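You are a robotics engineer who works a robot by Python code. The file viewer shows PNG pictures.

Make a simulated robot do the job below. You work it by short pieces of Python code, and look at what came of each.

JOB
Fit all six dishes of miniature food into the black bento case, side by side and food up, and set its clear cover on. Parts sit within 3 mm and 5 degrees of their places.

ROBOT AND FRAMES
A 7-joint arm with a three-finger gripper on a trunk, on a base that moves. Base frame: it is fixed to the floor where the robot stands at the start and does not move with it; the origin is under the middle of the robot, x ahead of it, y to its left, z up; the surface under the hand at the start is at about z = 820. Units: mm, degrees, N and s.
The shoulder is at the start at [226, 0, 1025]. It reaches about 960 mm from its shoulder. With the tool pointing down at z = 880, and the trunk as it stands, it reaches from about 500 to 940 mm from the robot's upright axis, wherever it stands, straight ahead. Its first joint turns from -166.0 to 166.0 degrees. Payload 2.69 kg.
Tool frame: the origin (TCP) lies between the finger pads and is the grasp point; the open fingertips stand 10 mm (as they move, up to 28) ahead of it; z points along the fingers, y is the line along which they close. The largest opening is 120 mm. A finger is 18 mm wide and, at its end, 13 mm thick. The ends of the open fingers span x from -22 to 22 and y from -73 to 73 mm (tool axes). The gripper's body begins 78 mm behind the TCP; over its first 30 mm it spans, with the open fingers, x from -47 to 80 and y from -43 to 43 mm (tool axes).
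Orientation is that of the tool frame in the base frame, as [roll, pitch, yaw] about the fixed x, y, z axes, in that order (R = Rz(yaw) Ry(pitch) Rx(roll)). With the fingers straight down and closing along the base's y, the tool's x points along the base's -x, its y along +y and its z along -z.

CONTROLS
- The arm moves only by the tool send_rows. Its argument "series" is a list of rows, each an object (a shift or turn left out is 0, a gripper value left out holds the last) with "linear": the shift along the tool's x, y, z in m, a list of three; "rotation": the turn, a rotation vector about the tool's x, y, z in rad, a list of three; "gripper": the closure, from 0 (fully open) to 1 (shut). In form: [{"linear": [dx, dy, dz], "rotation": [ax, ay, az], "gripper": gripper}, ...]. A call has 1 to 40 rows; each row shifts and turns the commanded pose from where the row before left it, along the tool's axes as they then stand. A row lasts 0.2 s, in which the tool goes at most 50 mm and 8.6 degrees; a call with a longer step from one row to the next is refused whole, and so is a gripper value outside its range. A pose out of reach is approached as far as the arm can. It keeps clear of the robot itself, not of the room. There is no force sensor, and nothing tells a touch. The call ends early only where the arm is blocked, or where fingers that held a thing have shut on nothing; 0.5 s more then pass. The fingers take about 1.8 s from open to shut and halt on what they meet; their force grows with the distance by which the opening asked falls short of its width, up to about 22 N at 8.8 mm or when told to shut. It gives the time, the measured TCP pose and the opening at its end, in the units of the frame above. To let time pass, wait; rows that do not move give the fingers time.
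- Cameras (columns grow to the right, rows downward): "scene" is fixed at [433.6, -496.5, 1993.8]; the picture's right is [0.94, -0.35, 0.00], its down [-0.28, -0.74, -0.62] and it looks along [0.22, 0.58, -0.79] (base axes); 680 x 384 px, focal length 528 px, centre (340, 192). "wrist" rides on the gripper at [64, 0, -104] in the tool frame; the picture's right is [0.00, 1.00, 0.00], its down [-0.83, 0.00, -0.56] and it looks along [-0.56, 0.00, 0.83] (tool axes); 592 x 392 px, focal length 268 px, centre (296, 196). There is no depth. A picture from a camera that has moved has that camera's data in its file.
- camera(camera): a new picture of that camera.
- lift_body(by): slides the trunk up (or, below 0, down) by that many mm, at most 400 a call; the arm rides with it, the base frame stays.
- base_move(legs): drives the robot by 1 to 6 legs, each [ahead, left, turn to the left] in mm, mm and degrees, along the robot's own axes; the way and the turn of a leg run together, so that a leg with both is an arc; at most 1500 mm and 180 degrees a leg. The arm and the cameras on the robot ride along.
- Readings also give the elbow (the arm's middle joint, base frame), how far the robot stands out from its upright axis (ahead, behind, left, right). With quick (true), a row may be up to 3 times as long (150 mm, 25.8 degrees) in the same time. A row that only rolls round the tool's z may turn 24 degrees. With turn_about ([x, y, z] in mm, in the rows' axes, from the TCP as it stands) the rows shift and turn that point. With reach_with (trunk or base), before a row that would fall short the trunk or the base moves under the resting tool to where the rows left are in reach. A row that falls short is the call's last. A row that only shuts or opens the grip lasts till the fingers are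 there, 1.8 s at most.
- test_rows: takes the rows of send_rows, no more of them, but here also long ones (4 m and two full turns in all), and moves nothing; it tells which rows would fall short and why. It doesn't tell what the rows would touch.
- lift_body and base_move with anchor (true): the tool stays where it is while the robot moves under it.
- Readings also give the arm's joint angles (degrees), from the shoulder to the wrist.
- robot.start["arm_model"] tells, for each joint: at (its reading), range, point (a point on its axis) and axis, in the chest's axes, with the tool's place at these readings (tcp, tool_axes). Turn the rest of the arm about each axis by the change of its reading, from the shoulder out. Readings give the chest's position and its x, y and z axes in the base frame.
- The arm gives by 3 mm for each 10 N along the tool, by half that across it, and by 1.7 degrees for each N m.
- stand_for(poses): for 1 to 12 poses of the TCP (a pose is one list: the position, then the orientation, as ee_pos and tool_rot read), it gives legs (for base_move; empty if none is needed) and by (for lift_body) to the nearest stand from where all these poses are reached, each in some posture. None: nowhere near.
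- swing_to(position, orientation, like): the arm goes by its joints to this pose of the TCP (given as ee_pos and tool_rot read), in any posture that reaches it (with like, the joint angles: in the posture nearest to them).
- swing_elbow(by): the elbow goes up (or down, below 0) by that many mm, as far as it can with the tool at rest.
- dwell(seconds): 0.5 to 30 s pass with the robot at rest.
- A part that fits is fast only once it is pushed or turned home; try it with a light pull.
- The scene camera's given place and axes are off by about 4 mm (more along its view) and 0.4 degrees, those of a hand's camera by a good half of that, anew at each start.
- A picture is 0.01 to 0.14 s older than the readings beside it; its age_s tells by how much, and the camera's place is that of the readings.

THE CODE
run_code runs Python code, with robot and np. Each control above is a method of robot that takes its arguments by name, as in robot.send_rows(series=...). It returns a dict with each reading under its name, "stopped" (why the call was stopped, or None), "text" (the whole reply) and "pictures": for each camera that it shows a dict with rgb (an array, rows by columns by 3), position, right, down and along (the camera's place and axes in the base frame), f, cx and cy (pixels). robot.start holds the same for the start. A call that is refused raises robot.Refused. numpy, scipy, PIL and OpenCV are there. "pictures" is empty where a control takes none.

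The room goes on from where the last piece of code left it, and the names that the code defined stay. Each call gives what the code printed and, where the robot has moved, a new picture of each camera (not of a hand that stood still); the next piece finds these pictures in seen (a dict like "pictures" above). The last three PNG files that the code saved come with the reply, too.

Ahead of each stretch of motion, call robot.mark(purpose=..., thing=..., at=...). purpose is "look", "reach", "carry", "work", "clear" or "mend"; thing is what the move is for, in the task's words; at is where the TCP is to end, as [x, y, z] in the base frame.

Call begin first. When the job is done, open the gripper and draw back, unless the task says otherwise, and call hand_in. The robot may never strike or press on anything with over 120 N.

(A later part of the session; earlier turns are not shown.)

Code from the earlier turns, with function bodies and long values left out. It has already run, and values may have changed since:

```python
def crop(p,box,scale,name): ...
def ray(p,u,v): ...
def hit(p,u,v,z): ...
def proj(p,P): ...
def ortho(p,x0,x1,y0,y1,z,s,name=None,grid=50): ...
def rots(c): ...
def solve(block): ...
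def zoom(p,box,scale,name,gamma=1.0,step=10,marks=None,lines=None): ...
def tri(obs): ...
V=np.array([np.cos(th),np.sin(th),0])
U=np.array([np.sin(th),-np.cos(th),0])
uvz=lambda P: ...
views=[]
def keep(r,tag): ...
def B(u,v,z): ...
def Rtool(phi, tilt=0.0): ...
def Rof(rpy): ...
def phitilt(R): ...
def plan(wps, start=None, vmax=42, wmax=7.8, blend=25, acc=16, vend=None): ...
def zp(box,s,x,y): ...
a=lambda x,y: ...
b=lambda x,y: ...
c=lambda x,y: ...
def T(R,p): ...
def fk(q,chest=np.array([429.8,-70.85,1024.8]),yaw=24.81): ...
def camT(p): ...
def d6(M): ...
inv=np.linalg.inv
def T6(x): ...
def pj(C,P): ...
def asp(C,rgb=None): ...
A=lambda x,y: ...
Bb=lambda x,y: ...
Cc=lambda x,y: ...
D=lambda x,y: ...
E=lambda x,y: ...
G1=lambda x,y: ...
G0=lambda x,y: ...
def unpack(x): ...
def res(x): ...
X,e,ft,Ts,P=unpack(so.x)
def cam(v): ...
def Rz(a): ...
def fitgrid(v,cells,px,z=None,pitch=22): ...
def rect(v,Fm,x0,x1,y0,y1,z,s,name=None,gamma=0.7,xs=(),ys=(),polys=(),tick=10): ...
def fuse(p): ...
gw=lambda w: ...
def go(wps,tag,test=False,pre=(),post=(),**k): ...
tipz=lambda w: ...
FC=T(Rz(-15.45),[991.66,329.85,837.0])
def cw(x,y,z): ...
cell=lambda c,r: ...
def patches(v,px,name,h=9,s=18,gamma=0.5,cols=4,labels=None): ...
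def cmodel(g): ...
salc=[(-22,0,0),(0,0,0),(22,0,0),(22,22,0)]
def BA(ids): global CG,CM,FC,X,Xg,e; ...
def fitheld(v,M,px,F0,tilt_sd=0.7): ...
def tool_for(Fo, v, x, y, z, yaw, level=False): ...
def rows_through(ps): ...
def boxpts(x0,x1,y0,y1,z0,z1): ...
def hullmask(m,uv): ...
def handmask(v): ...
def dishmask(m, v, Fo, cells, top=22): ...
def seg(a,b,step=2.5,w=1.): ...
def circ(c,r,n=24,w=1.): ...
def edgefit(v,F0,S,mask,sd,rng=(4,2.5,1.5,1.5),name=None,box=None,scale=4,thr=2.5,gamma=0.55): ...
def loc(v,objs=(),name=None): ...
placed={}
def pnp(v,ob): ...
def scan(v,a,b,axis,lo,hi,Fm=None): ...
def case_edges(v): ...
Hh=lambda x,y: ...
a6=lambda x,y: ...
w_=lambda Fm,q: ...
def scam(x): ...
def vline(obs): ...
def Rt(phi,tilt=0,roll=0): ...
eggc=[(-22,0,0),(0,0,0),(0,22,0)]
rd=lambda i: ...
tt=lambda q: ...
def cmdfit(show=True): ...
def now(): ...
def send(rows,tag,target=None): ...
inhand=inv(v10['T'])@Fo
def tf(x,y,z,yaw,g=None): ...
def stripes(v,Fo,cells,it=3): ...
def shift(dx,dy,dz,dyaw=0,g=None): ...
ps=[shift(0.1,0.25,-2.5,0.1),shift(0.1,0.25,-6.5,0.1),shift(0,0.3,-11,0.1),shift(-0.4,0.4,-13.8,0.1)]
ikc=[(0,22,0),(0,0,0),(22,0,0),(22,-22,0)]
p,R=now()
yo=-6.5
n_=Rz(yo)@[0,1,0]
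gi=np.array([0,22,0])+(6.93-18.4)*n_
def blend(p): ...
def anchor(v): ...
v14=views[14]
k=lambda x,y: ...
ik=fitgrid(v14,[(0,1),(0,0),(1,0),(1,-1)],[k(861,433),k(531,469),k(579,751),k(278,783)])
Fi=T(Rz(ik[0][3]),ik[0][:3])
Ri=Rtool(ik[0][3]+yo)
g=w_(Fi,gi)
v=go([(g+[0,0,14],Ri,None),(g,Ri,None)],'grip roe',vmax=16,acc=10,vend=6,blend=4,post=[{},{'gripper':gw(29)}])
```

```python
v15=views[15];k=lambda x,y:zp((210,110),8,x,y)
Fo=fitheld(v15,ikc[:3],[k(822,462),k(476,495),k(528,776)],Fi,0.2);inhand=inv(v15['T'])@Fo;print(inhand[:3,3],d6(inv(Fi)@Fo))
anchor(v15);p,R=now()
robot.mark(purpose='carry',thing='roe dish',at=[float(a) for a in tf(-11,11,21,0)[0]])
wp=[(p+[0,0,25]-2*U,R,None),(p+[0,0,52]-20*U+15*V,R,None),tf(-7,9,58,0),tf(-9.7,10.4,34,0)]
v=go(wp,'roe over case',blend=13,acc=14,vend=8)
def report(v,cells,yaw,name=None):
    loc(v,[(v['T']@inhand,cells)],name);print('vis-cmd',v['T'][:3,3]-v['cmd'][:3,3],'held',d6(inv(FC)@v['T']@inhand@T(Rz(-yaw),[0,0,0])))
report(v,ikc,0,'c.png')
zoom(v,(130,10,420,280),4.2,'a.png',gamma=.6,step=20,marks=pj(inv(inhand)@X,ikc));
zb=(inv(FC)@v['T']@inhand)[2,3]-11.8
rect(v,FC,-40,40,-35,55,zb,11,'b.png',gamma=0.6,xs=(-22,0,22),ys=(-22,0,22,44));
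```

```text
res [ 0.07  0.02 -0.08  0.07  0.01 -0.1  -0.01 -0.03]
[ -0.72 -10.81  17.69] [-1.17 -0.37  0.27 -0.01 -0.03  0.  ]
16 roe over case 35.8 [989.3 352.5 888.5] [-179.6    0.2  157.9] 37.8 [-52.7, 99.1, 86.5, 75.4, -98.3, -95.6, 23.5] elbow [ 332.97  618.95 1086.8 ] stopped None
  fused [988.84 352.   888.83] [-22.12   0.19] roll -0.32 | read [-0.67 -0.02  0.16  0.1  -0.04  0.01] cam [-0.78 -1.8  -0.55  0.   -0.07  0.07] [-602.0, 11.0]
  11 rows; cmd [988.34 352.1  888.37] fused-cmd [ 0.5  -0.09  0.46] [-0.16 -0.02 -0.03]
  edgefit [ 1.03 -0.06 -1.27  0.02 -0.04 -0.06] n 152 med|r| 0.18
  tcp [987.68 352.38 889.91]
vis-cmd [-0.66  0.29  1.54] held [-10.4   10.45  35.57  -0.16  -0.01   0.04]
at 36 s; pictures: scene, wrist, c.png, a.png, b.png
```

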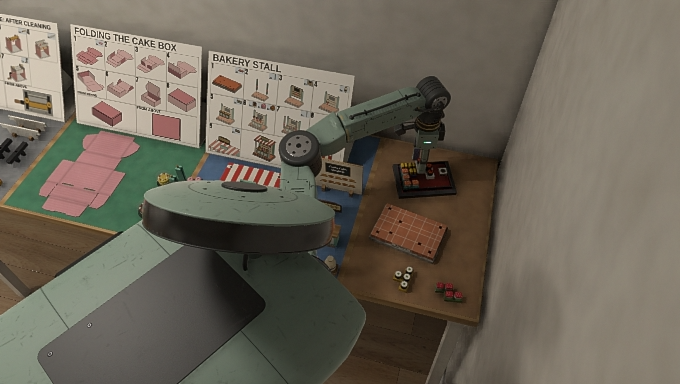

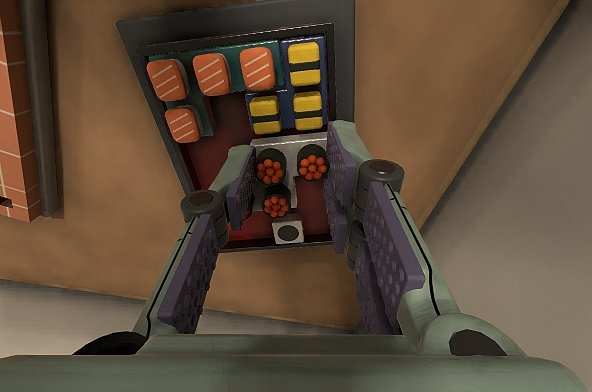

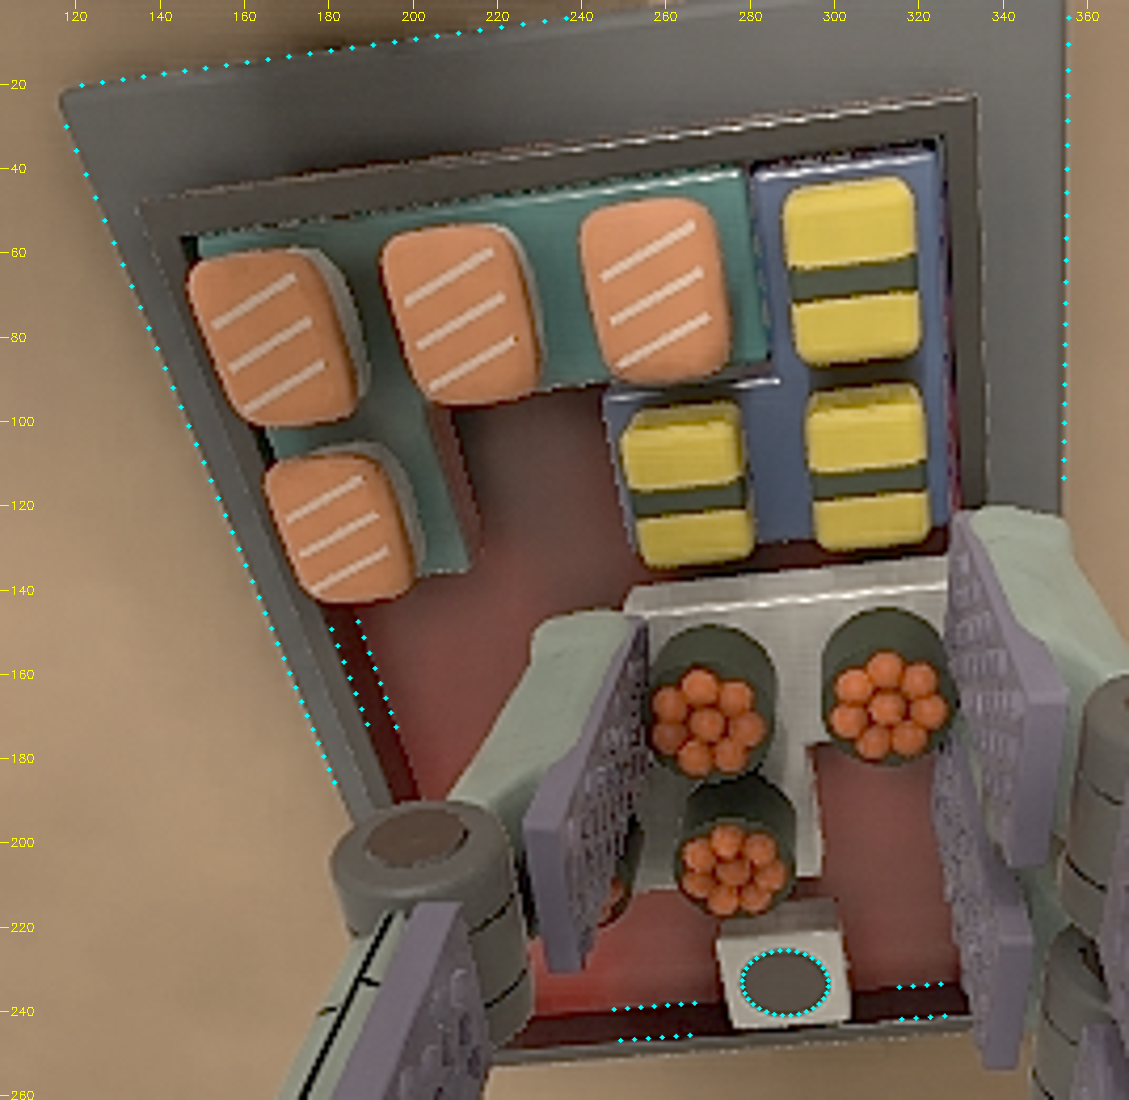

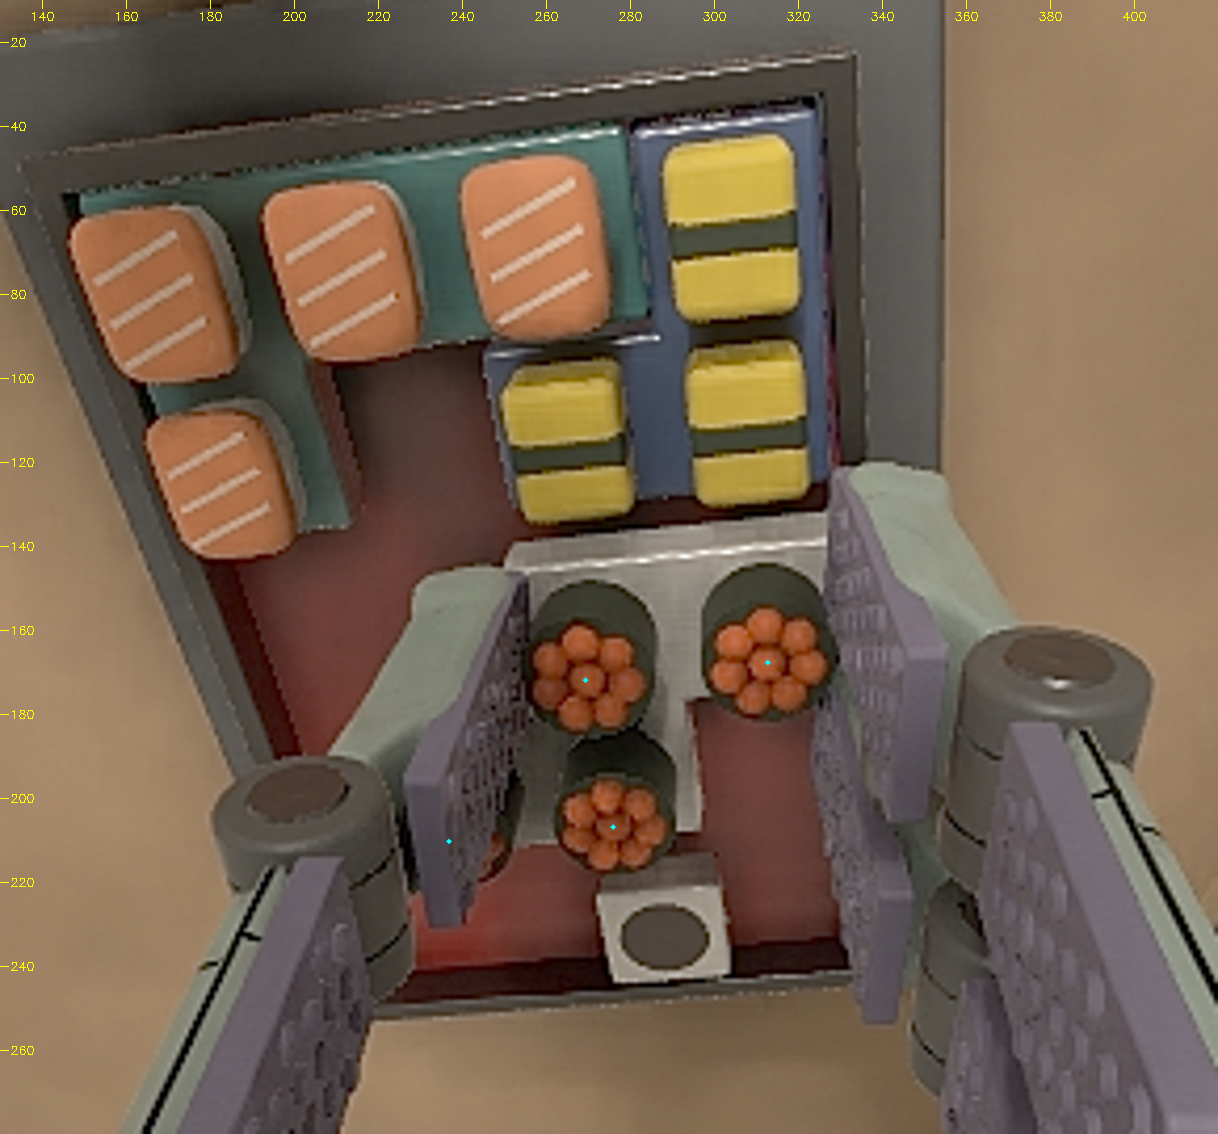

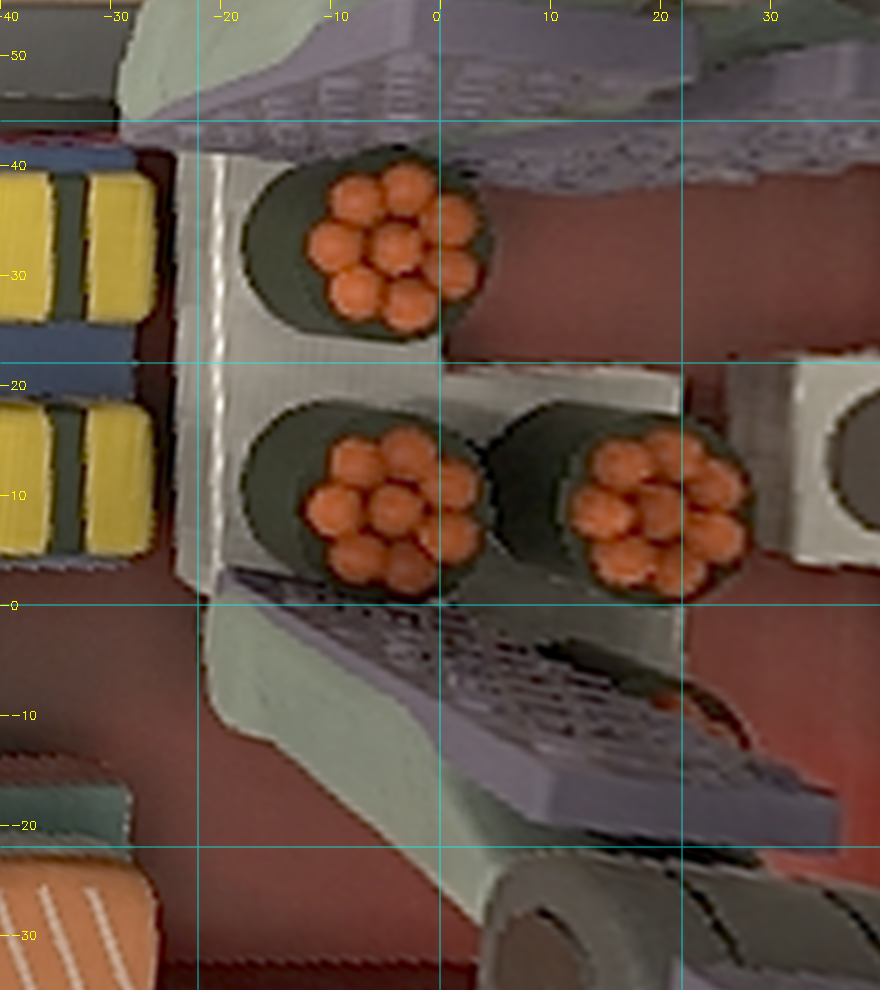

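```python
ps=[shift(0,0.15,-2.5),shift(0,0.2,-6.5),shift(-0.2,0.4,-11),shift(-0.55,0.65,-14)]
robot.mark(purpose='carry',thing='roe dish',at=[float(a) for a in ps[-1][0]])
v=send(rows_through(ps),'roe down')
report(v,ikc,0)
zoom(v,(120,20,410,290),4.2,'a.png',gamma=.6,step=20,marks=pj(inv(inhand)@X,ikc));
rect(v,FC,-75,45,-55,55,8.7,10,'b.png',gamma=0.5,xs=(-66,-44,-22,0,22),ys=(-44,-22,0,22,44));
```

```text
17 roe down 36.9 [988.8 353.5 876.1] [-179.7    0.2  157.9] 37.8 [-52.9, 97.9, 87.0, 75.9, -97.3, -94.7, 23.5] elbow [ 328.62  620.38 1077.4 ] stopped None
  fused [988.41 353.04 875.34] [-22.16   0.2 ] roll -0.33 | read [-0.09 -0.07 -1.    0.02  0.02 -0.12] cam [ 0.34 -1.72 -0.05  0.12  0.06 -0.09] [-602.0, 11.0]
  4 rows; cmd [987.98 352.87 874.37] fused-cmd [0.43 0.17 0.97] [-0.17 -0.02 -0.07]
  edgefit [ 0.99 -0.3  -1.07  0.03 -0.02 -0.1 ] n 126 med|r| 0.21
  tcp [987.35 353.54 876.01]
vis-cmd [-0.63  0.67  1.64] held [-11.02  11.47  21.68  -0.17  -0.04   0.04]
at 37 s; pictures: scene, wrist, a.png, b.png
```

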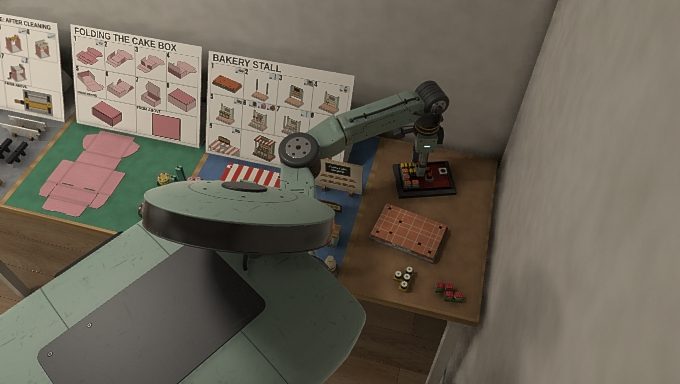

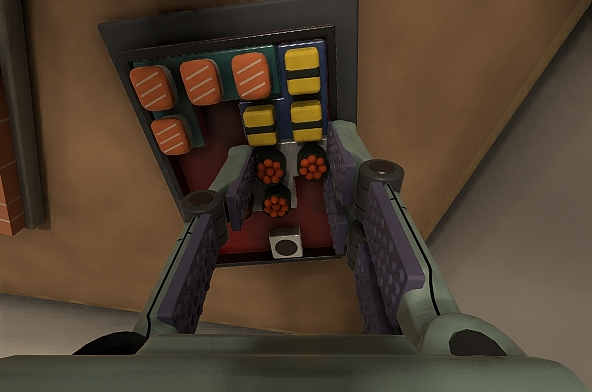

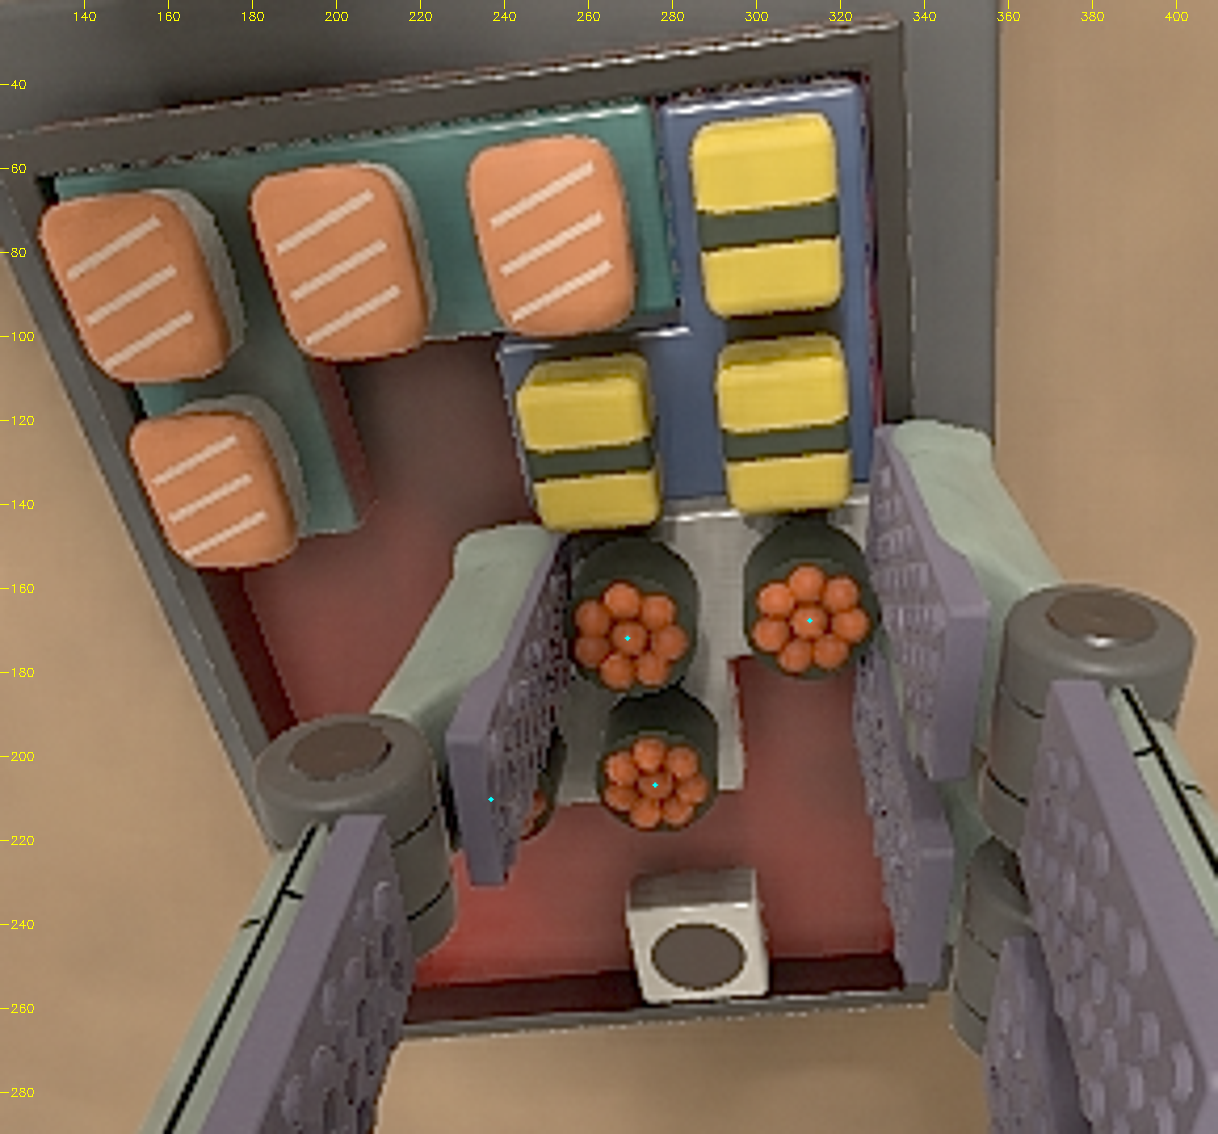

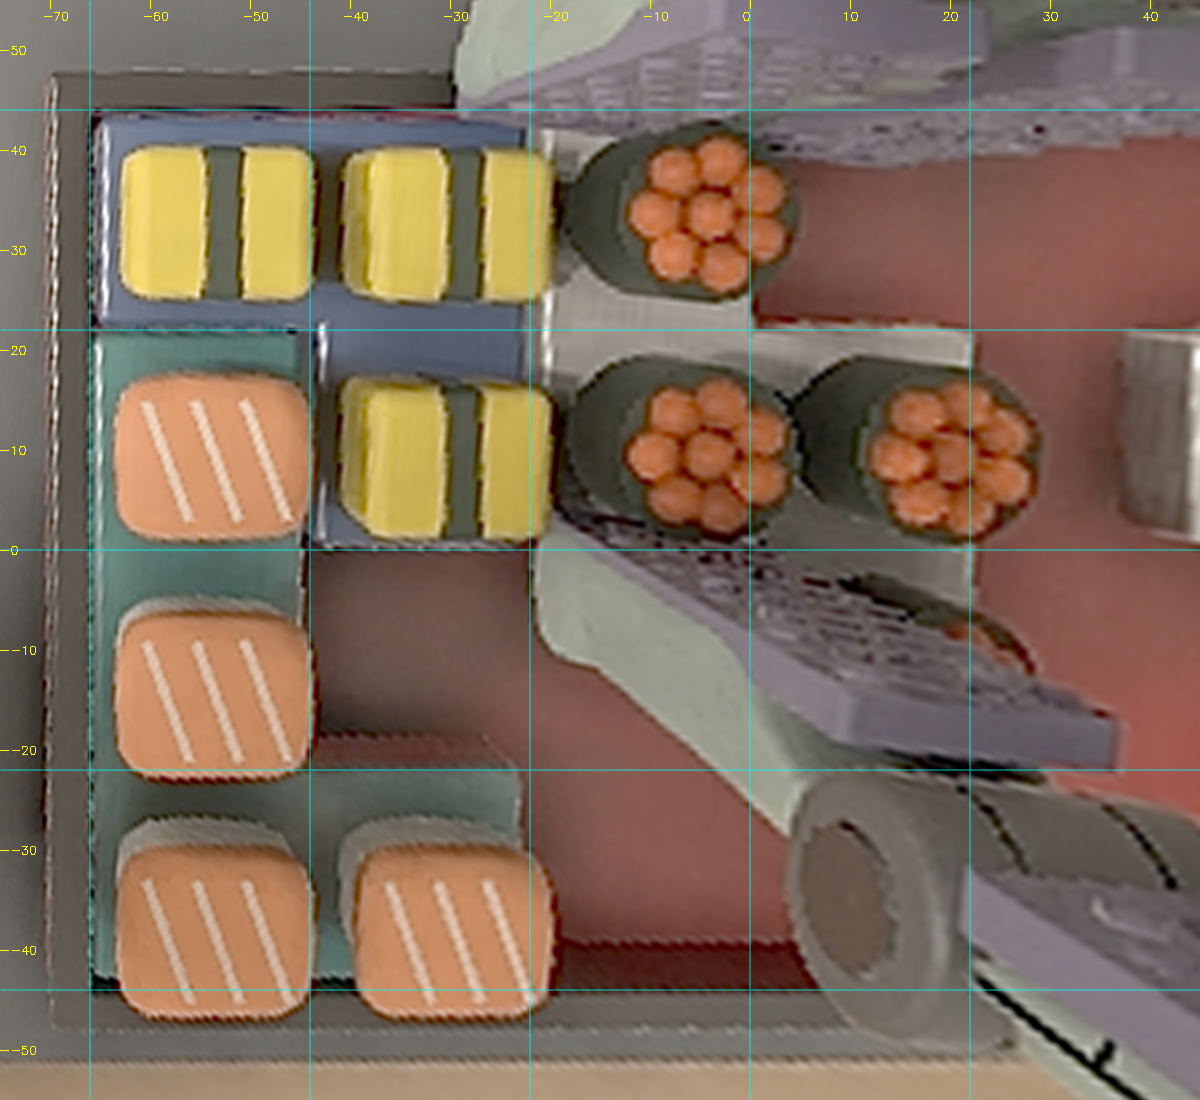

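```python
placed['roe']=(FC@T(Rz(0),[-11,11.3,21]),ikc)
tuc=[(-22,11,0),(0,11,0),(0,-11,0),(22,-11,0)]
p,R=now()
robot.mark(purpose='clear',thing='roe dish',at=[float(a) for a in p+[0,0,35]])
v=send([{'gripper':gw(49)}],'roe released')
loc(v);rect(v,FC,-75,45,-55,55,8.7,10,'c.png',gamma=0.5,xs=(-66,-44,-22,0,22),ys=(-44,-22,0,22,44));
Ft=T(Rz(-27.5),[891.5,-16.3,840.9]);g=Ft[:3,3]+[0,0,50];Rg=Rtool(-27.5)
robot.mark(purpose='reach',thing='tuna dish',at=[float(g[0]),float(g[1]),863.7])
wp=[(p+[0,0,42],R,None),(g+[0,0,27],Rg,gw(52)),(g,Rg,gw(52))]
rows,_=plan(wp,blend=15,acc=14,vend=9);t=robot.test_rows(series=rows)['text'];print(t)
if t.startswith('every'):
    v=send(rows,'above tuna')
    rect(v,Ft,-42,42,-30,30,0,14,'a.png',xs=(-22,0,22),ys=(11,-11));
    zoom(v,(220,80,360,210),8,'b.png',gamma=.7,marks=pj(inv(Ft)@v['C'],tuc));
```

```text
18 roe released 37.7 [988.7 353.3 876.1] [-179.9    0.2  157.8] 49.7 [-53.0, 97.9, 87.0, 76.2, -97.1, -94.6, 23.3] elbow [ 332.37  621.85 1075.  ] stopped None
  fused [988.37 352.59 875.49] [-22.21   0.18] roll -0.10 | read [-0.2  -0.1  -1.22  0.05 -0.01  0.  ] cam [-0.33 -2.4  -0.94  0.11  0.05  0.05] [-602.0, 11.0]
  1 rows; cmd [987.98 352.87 874.37] fused-cmd [ 0.39 -0.29  1.12] [ 0.05 -0.09 -0.12]
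  edgefit [ 1.06 -0.4  -0.91  0.02 -0.04 -0.13] n 145 med|r| 0.24
  tcp [987.28 353.37 875.95]
every row is in reach
19 above tuna 41.1 [891.8 -15.9 890.6] [-180.     0.   152.7] 52.3 [-43.6, 106.6, 80.8, 127.0, -108.7, -87.1, -32.2] elbow [ 387.96  621.81 1135.5 ] stopped None
  fused [891.27 -16.29 890.86] [-27.3    0.05] roll -0.07 | read [-0.7   0.2   0.49 -0.02  0.05  0.03] cam [-0.69 -1.21  0.34  0.13 -0.03  0.08] [-602.0, 11.0]
  15 rows; cmd [891.5 -16.3 890.9] fused-cmd [-0.23  0.01 -0.04] [-0.08 -0.01  0.2 ]
at 41 s; pictures: scene, wrist, c.png, a.png, b.png
```

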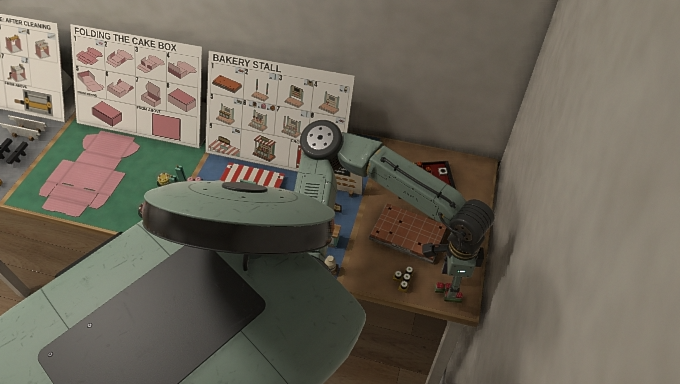

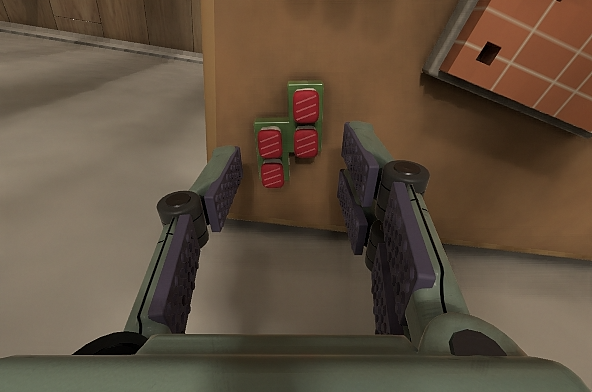

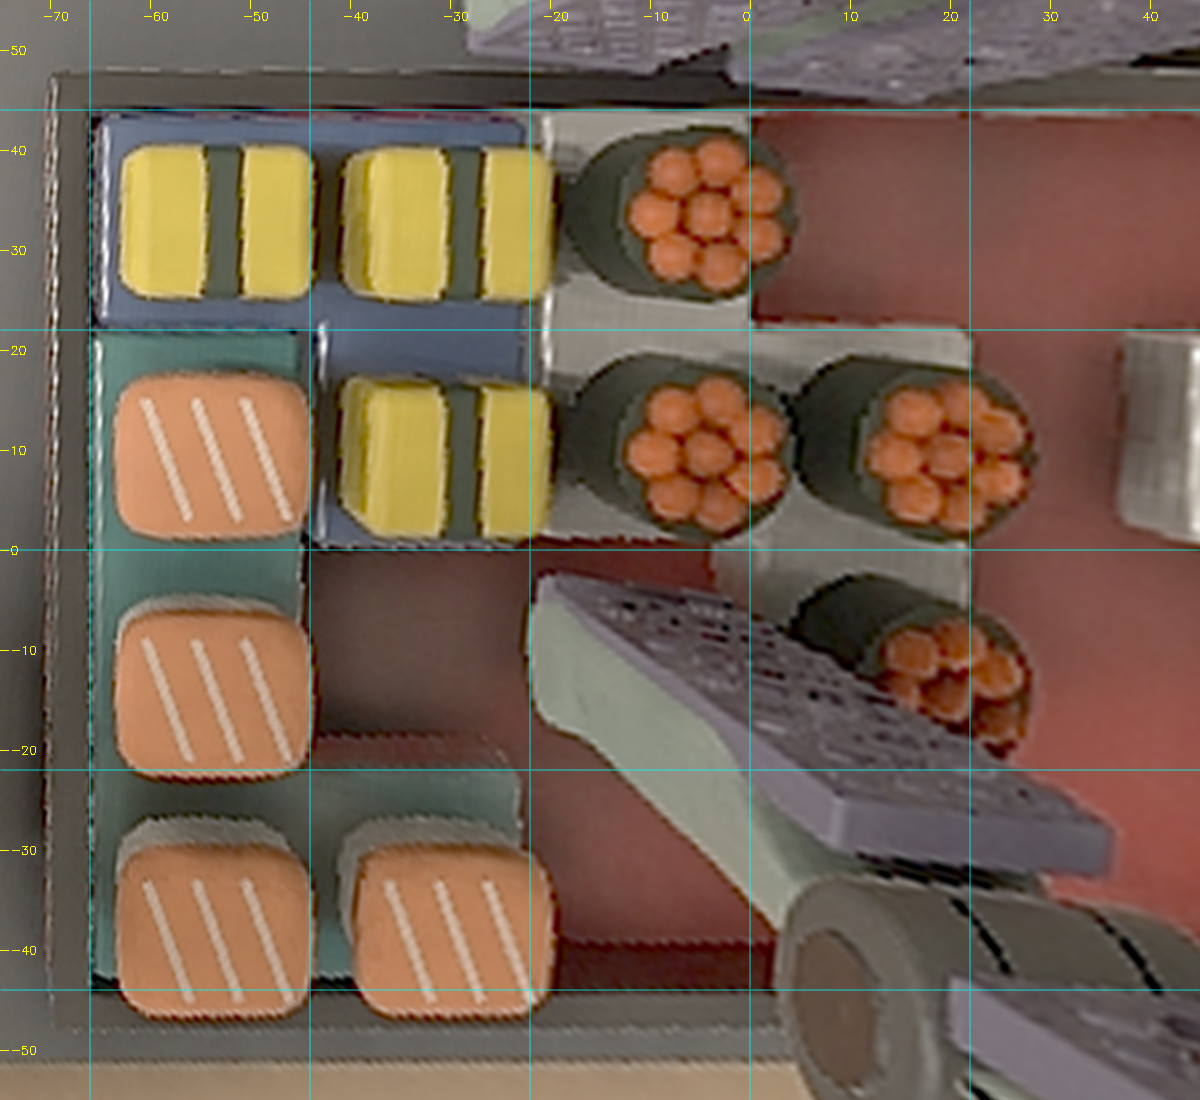

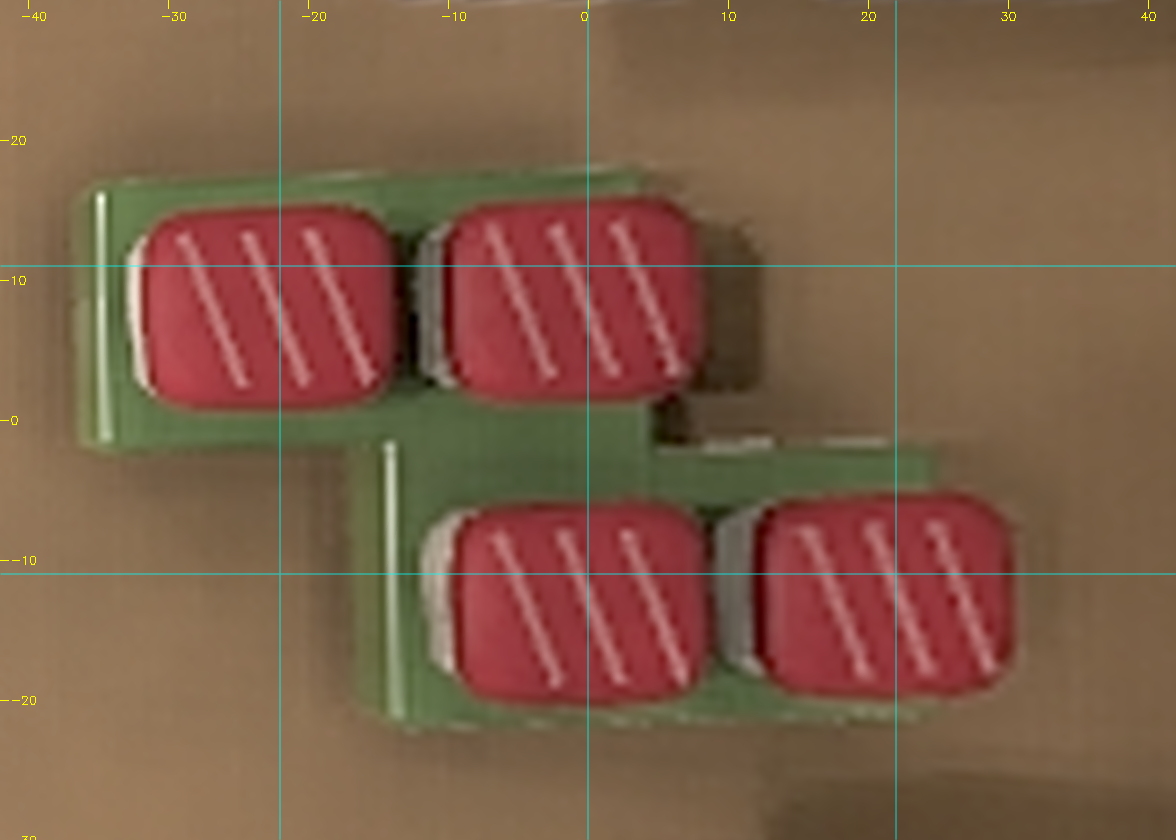

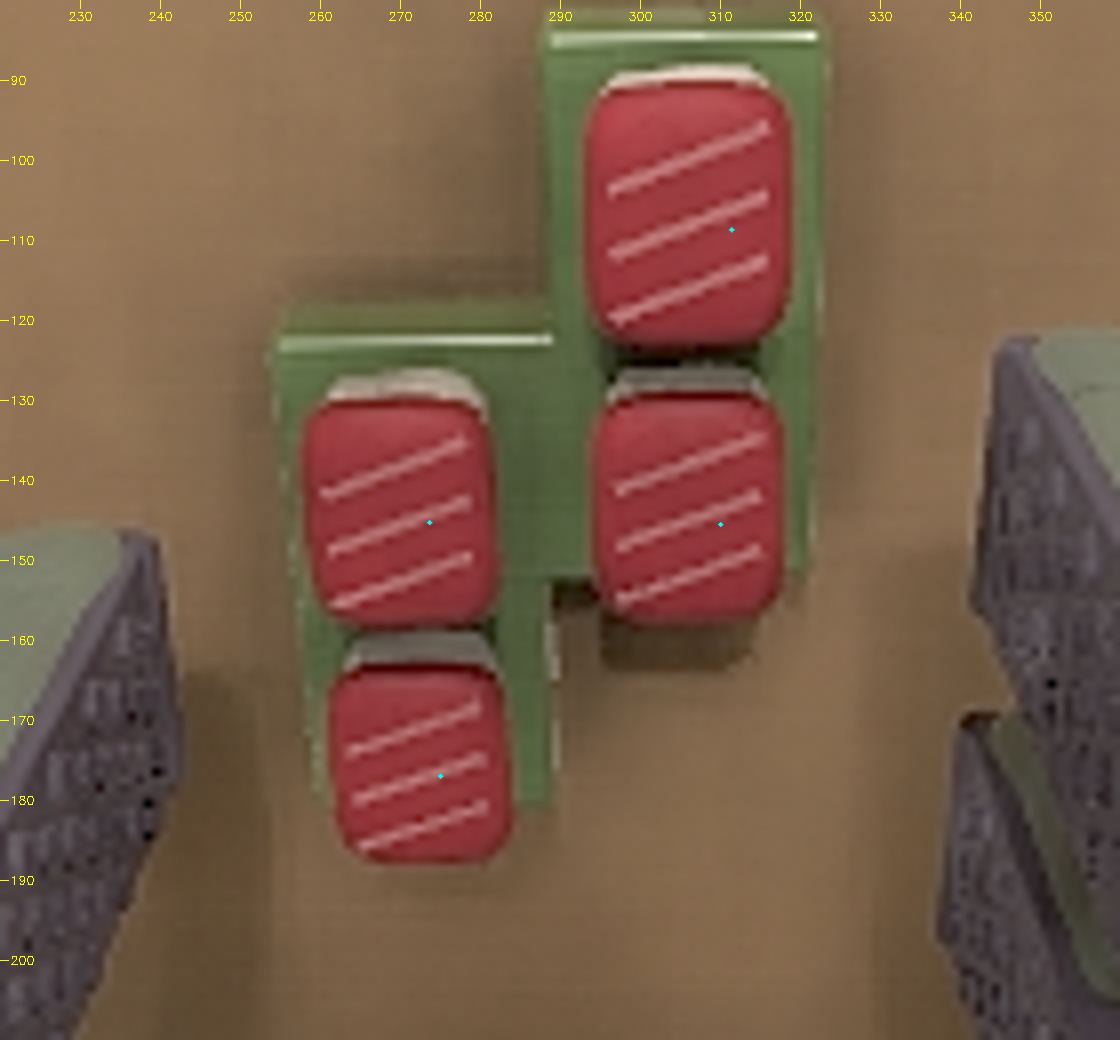

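```python
v19=views[19];anchor(v19);k=lambda x,y:zp((220,80),8,x,y)
tu=fitgrid(v19,[(-1,.5),(0,.5),(0,-.5),(1,-.5)],[k(688,226),k(688,522),k(399,526),k(420,780)]);print(tu)
Ft=T(Rz(tu[0][3]),tu[0][:3]);Rg=Rtool(tu[0][3]);g=Ft[:3,3].copy();g[2]=(g[2]+840.9)/2-5.3+27.85;print(g)
robot.mark(purpose='reach',thing='tuna dish',at=[float(a) for a in g])
v=go([(g+[0,0,12],Rg,None),(g,Rg,None)],'grip tuna',vmax=16,acc=10,vend=6,blend=4,post=[{},{'gripper':gw(29)}])
zoom(v,(210,85,360,235),7,'a.png',gamma=.7,marks=pj(inv(Ft)@v['C'],tuc));
```

```text
(array([890.54, -18.51, 840.63, -25.83]), array([ 0.01,  0.05,  0.11, -0.13, -0.06,  0.13, -0.06, -0.07,  0.  ]))
[890.54 -18.51 863.32]
20 grip tuna 42.9 [892.3 -16.9 863.4] [180.   0. 154.] 36.1 [-43.0, 104.8, 84.4, 128.4, -105.1, -85.2, -34.7] elbow [ 391.15  627.31 1120.1 ] stopped None
  fused [890.61 -18.09 863.31] [-25.99  -0.  ] roll -0.03 | read [-2.31  1.51 -0.11 -0.   -0.08  0.03] cam [-2.23 -1.74  0.03  0.08 -0.17  0.03] [-602.0, 11.0]
  6 rows; cmd [890.54 -18.51 863.32] fused-cmd [ 0.08  0.42 -0.01] [-0.03  0.02 -0.16]
at 43 s; pictures: scene, wrist, a.png
```

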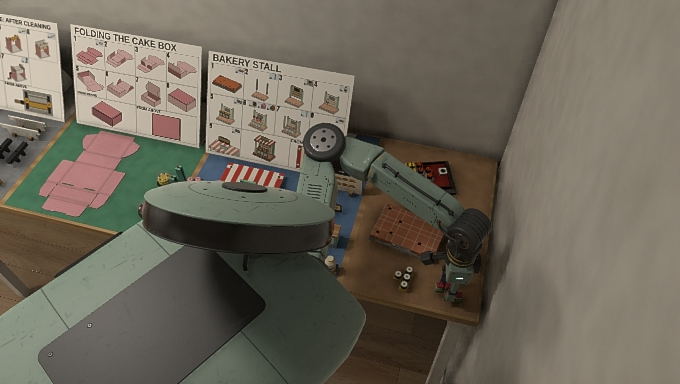

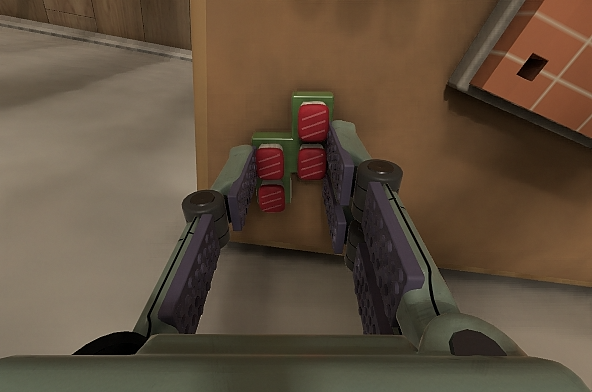

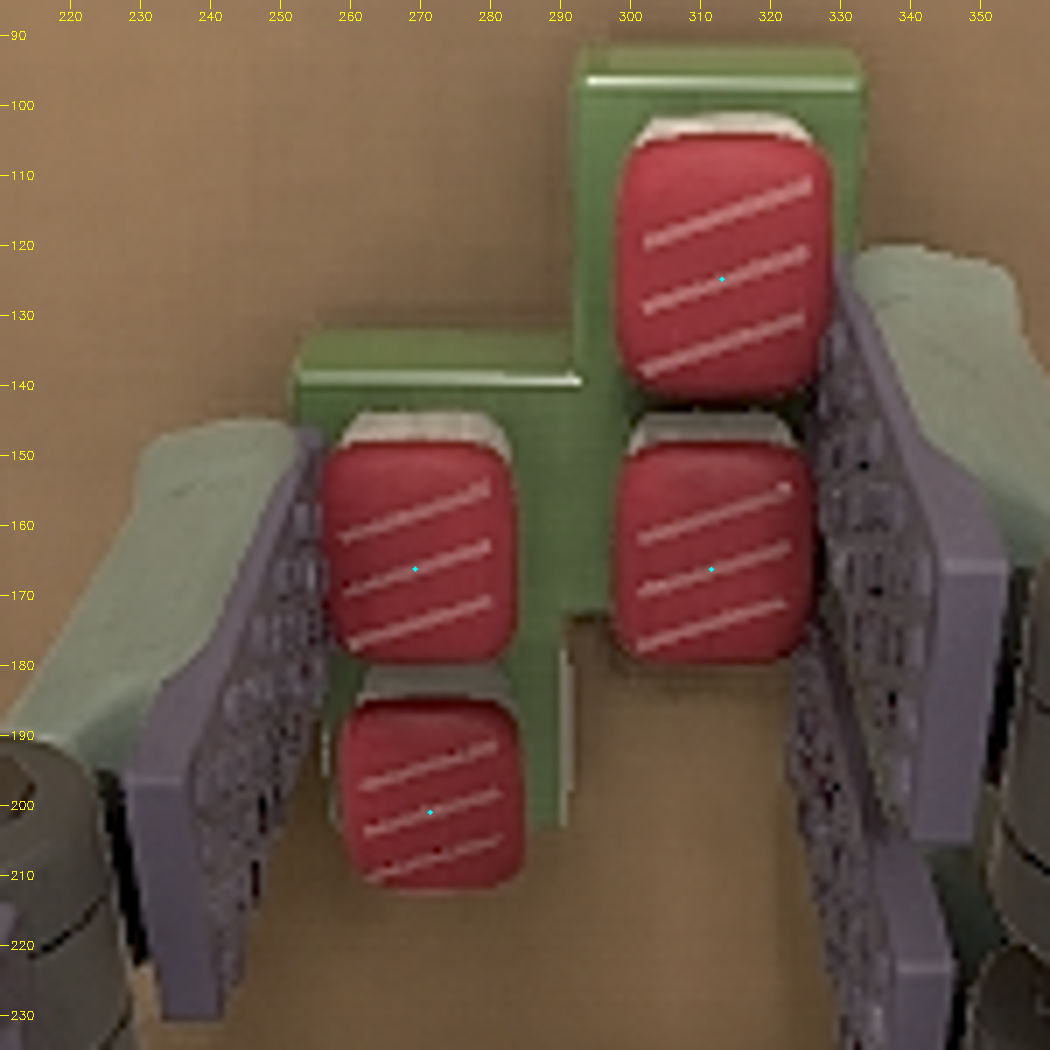

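```python
v20=views[20];k=lambda x,y:zp((210,85),7,x,y)
Fo=fitheld(v20,tuc,[k(725,279),k(714,569),k(418,569),k(433,812)],Ft,0.2);inhand=inv(v20['T'])@Fo;print(inhand[:3,3],d6(inv(Ft)@Fo))
anchor(v20);p,R=now()
robot.mark(purpose='carry',thing='tuna dish',at=[float(a) for a in tf(-11,-22,26.5,0)[0]])
wp=[(p+[0,0,35],R,None),(p+[0,0,56]-15*U+45*V,R,None),tf(-10,-22,62,0),tf(-10,-22,33.5,0)]
v=go(wp,'tuna over case',blend=12,acc=14,vend=7)
report(v,tuc,0)
zoom(v,(170,10,460,280),4.2,'a.png',gamma=.6,step=20,marks=pj(inv(inhand)@X,tuc));
zb=(inv(FC)@v['T']@inhand)[2,3]-12.5
rect(v,FC,-55,35,-55,15,zb,11,'b.png',gamma=0.6,xs=(-44,-22,0,22),ys=(-22,0,-44));
rect(v,FC,-75,75,-55,55,8.7,9,'c.png',gamma=0.5,xs=(-66,-44,-22,0,22,44,66),ys=(-44,-22,0,22,44));
```

```text
res [-0.02  0.01  0.02  0.01  0.01 -0.03 -0.01  0.01 -0.    0.  ]
[-0.07 -0.04 22.71] [-0.    0.2  -0.03 -0.    0.    0.02]
21 tuna over case 46.0 [977.7 311.4 894. ] [179.6  -0.1 163.9] 36.1 [-55.2, 100.6, 86.2, 85.4, -99.9, -94.6, 10.0] elbow [ 317.48  613.6  1092.8 ] stopped None
  fused [976.93 310.47 893.58] [-16.14  -0.11] roll 0.38 | read [-0.93  0.91 -1.12 -0.02 -0.01 -0.02] cam [-0.68 -1.12 -1.28  0.01  0.01  0.06] [-602.0, 11.0]
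  14 rows; cmd [975.89 310.69 892.93] fused-cmd [ 1.04 -0.22  0.65] [ 0.42 -0.01 -0.38]
  edgefit [ 1.21 -0.48 -0.93 -0.01 -0.    0.02] n 99 med|r| 0.08
  tcp [975.48 311.34 894.25]
vis-cmd [-0.41  0.65  1.32] held [-10.61 -21.34  34.82   0.37   0.1   -0.37]
at 46 s; pictures: scene, wrist, a.png, b.png, c.png
```

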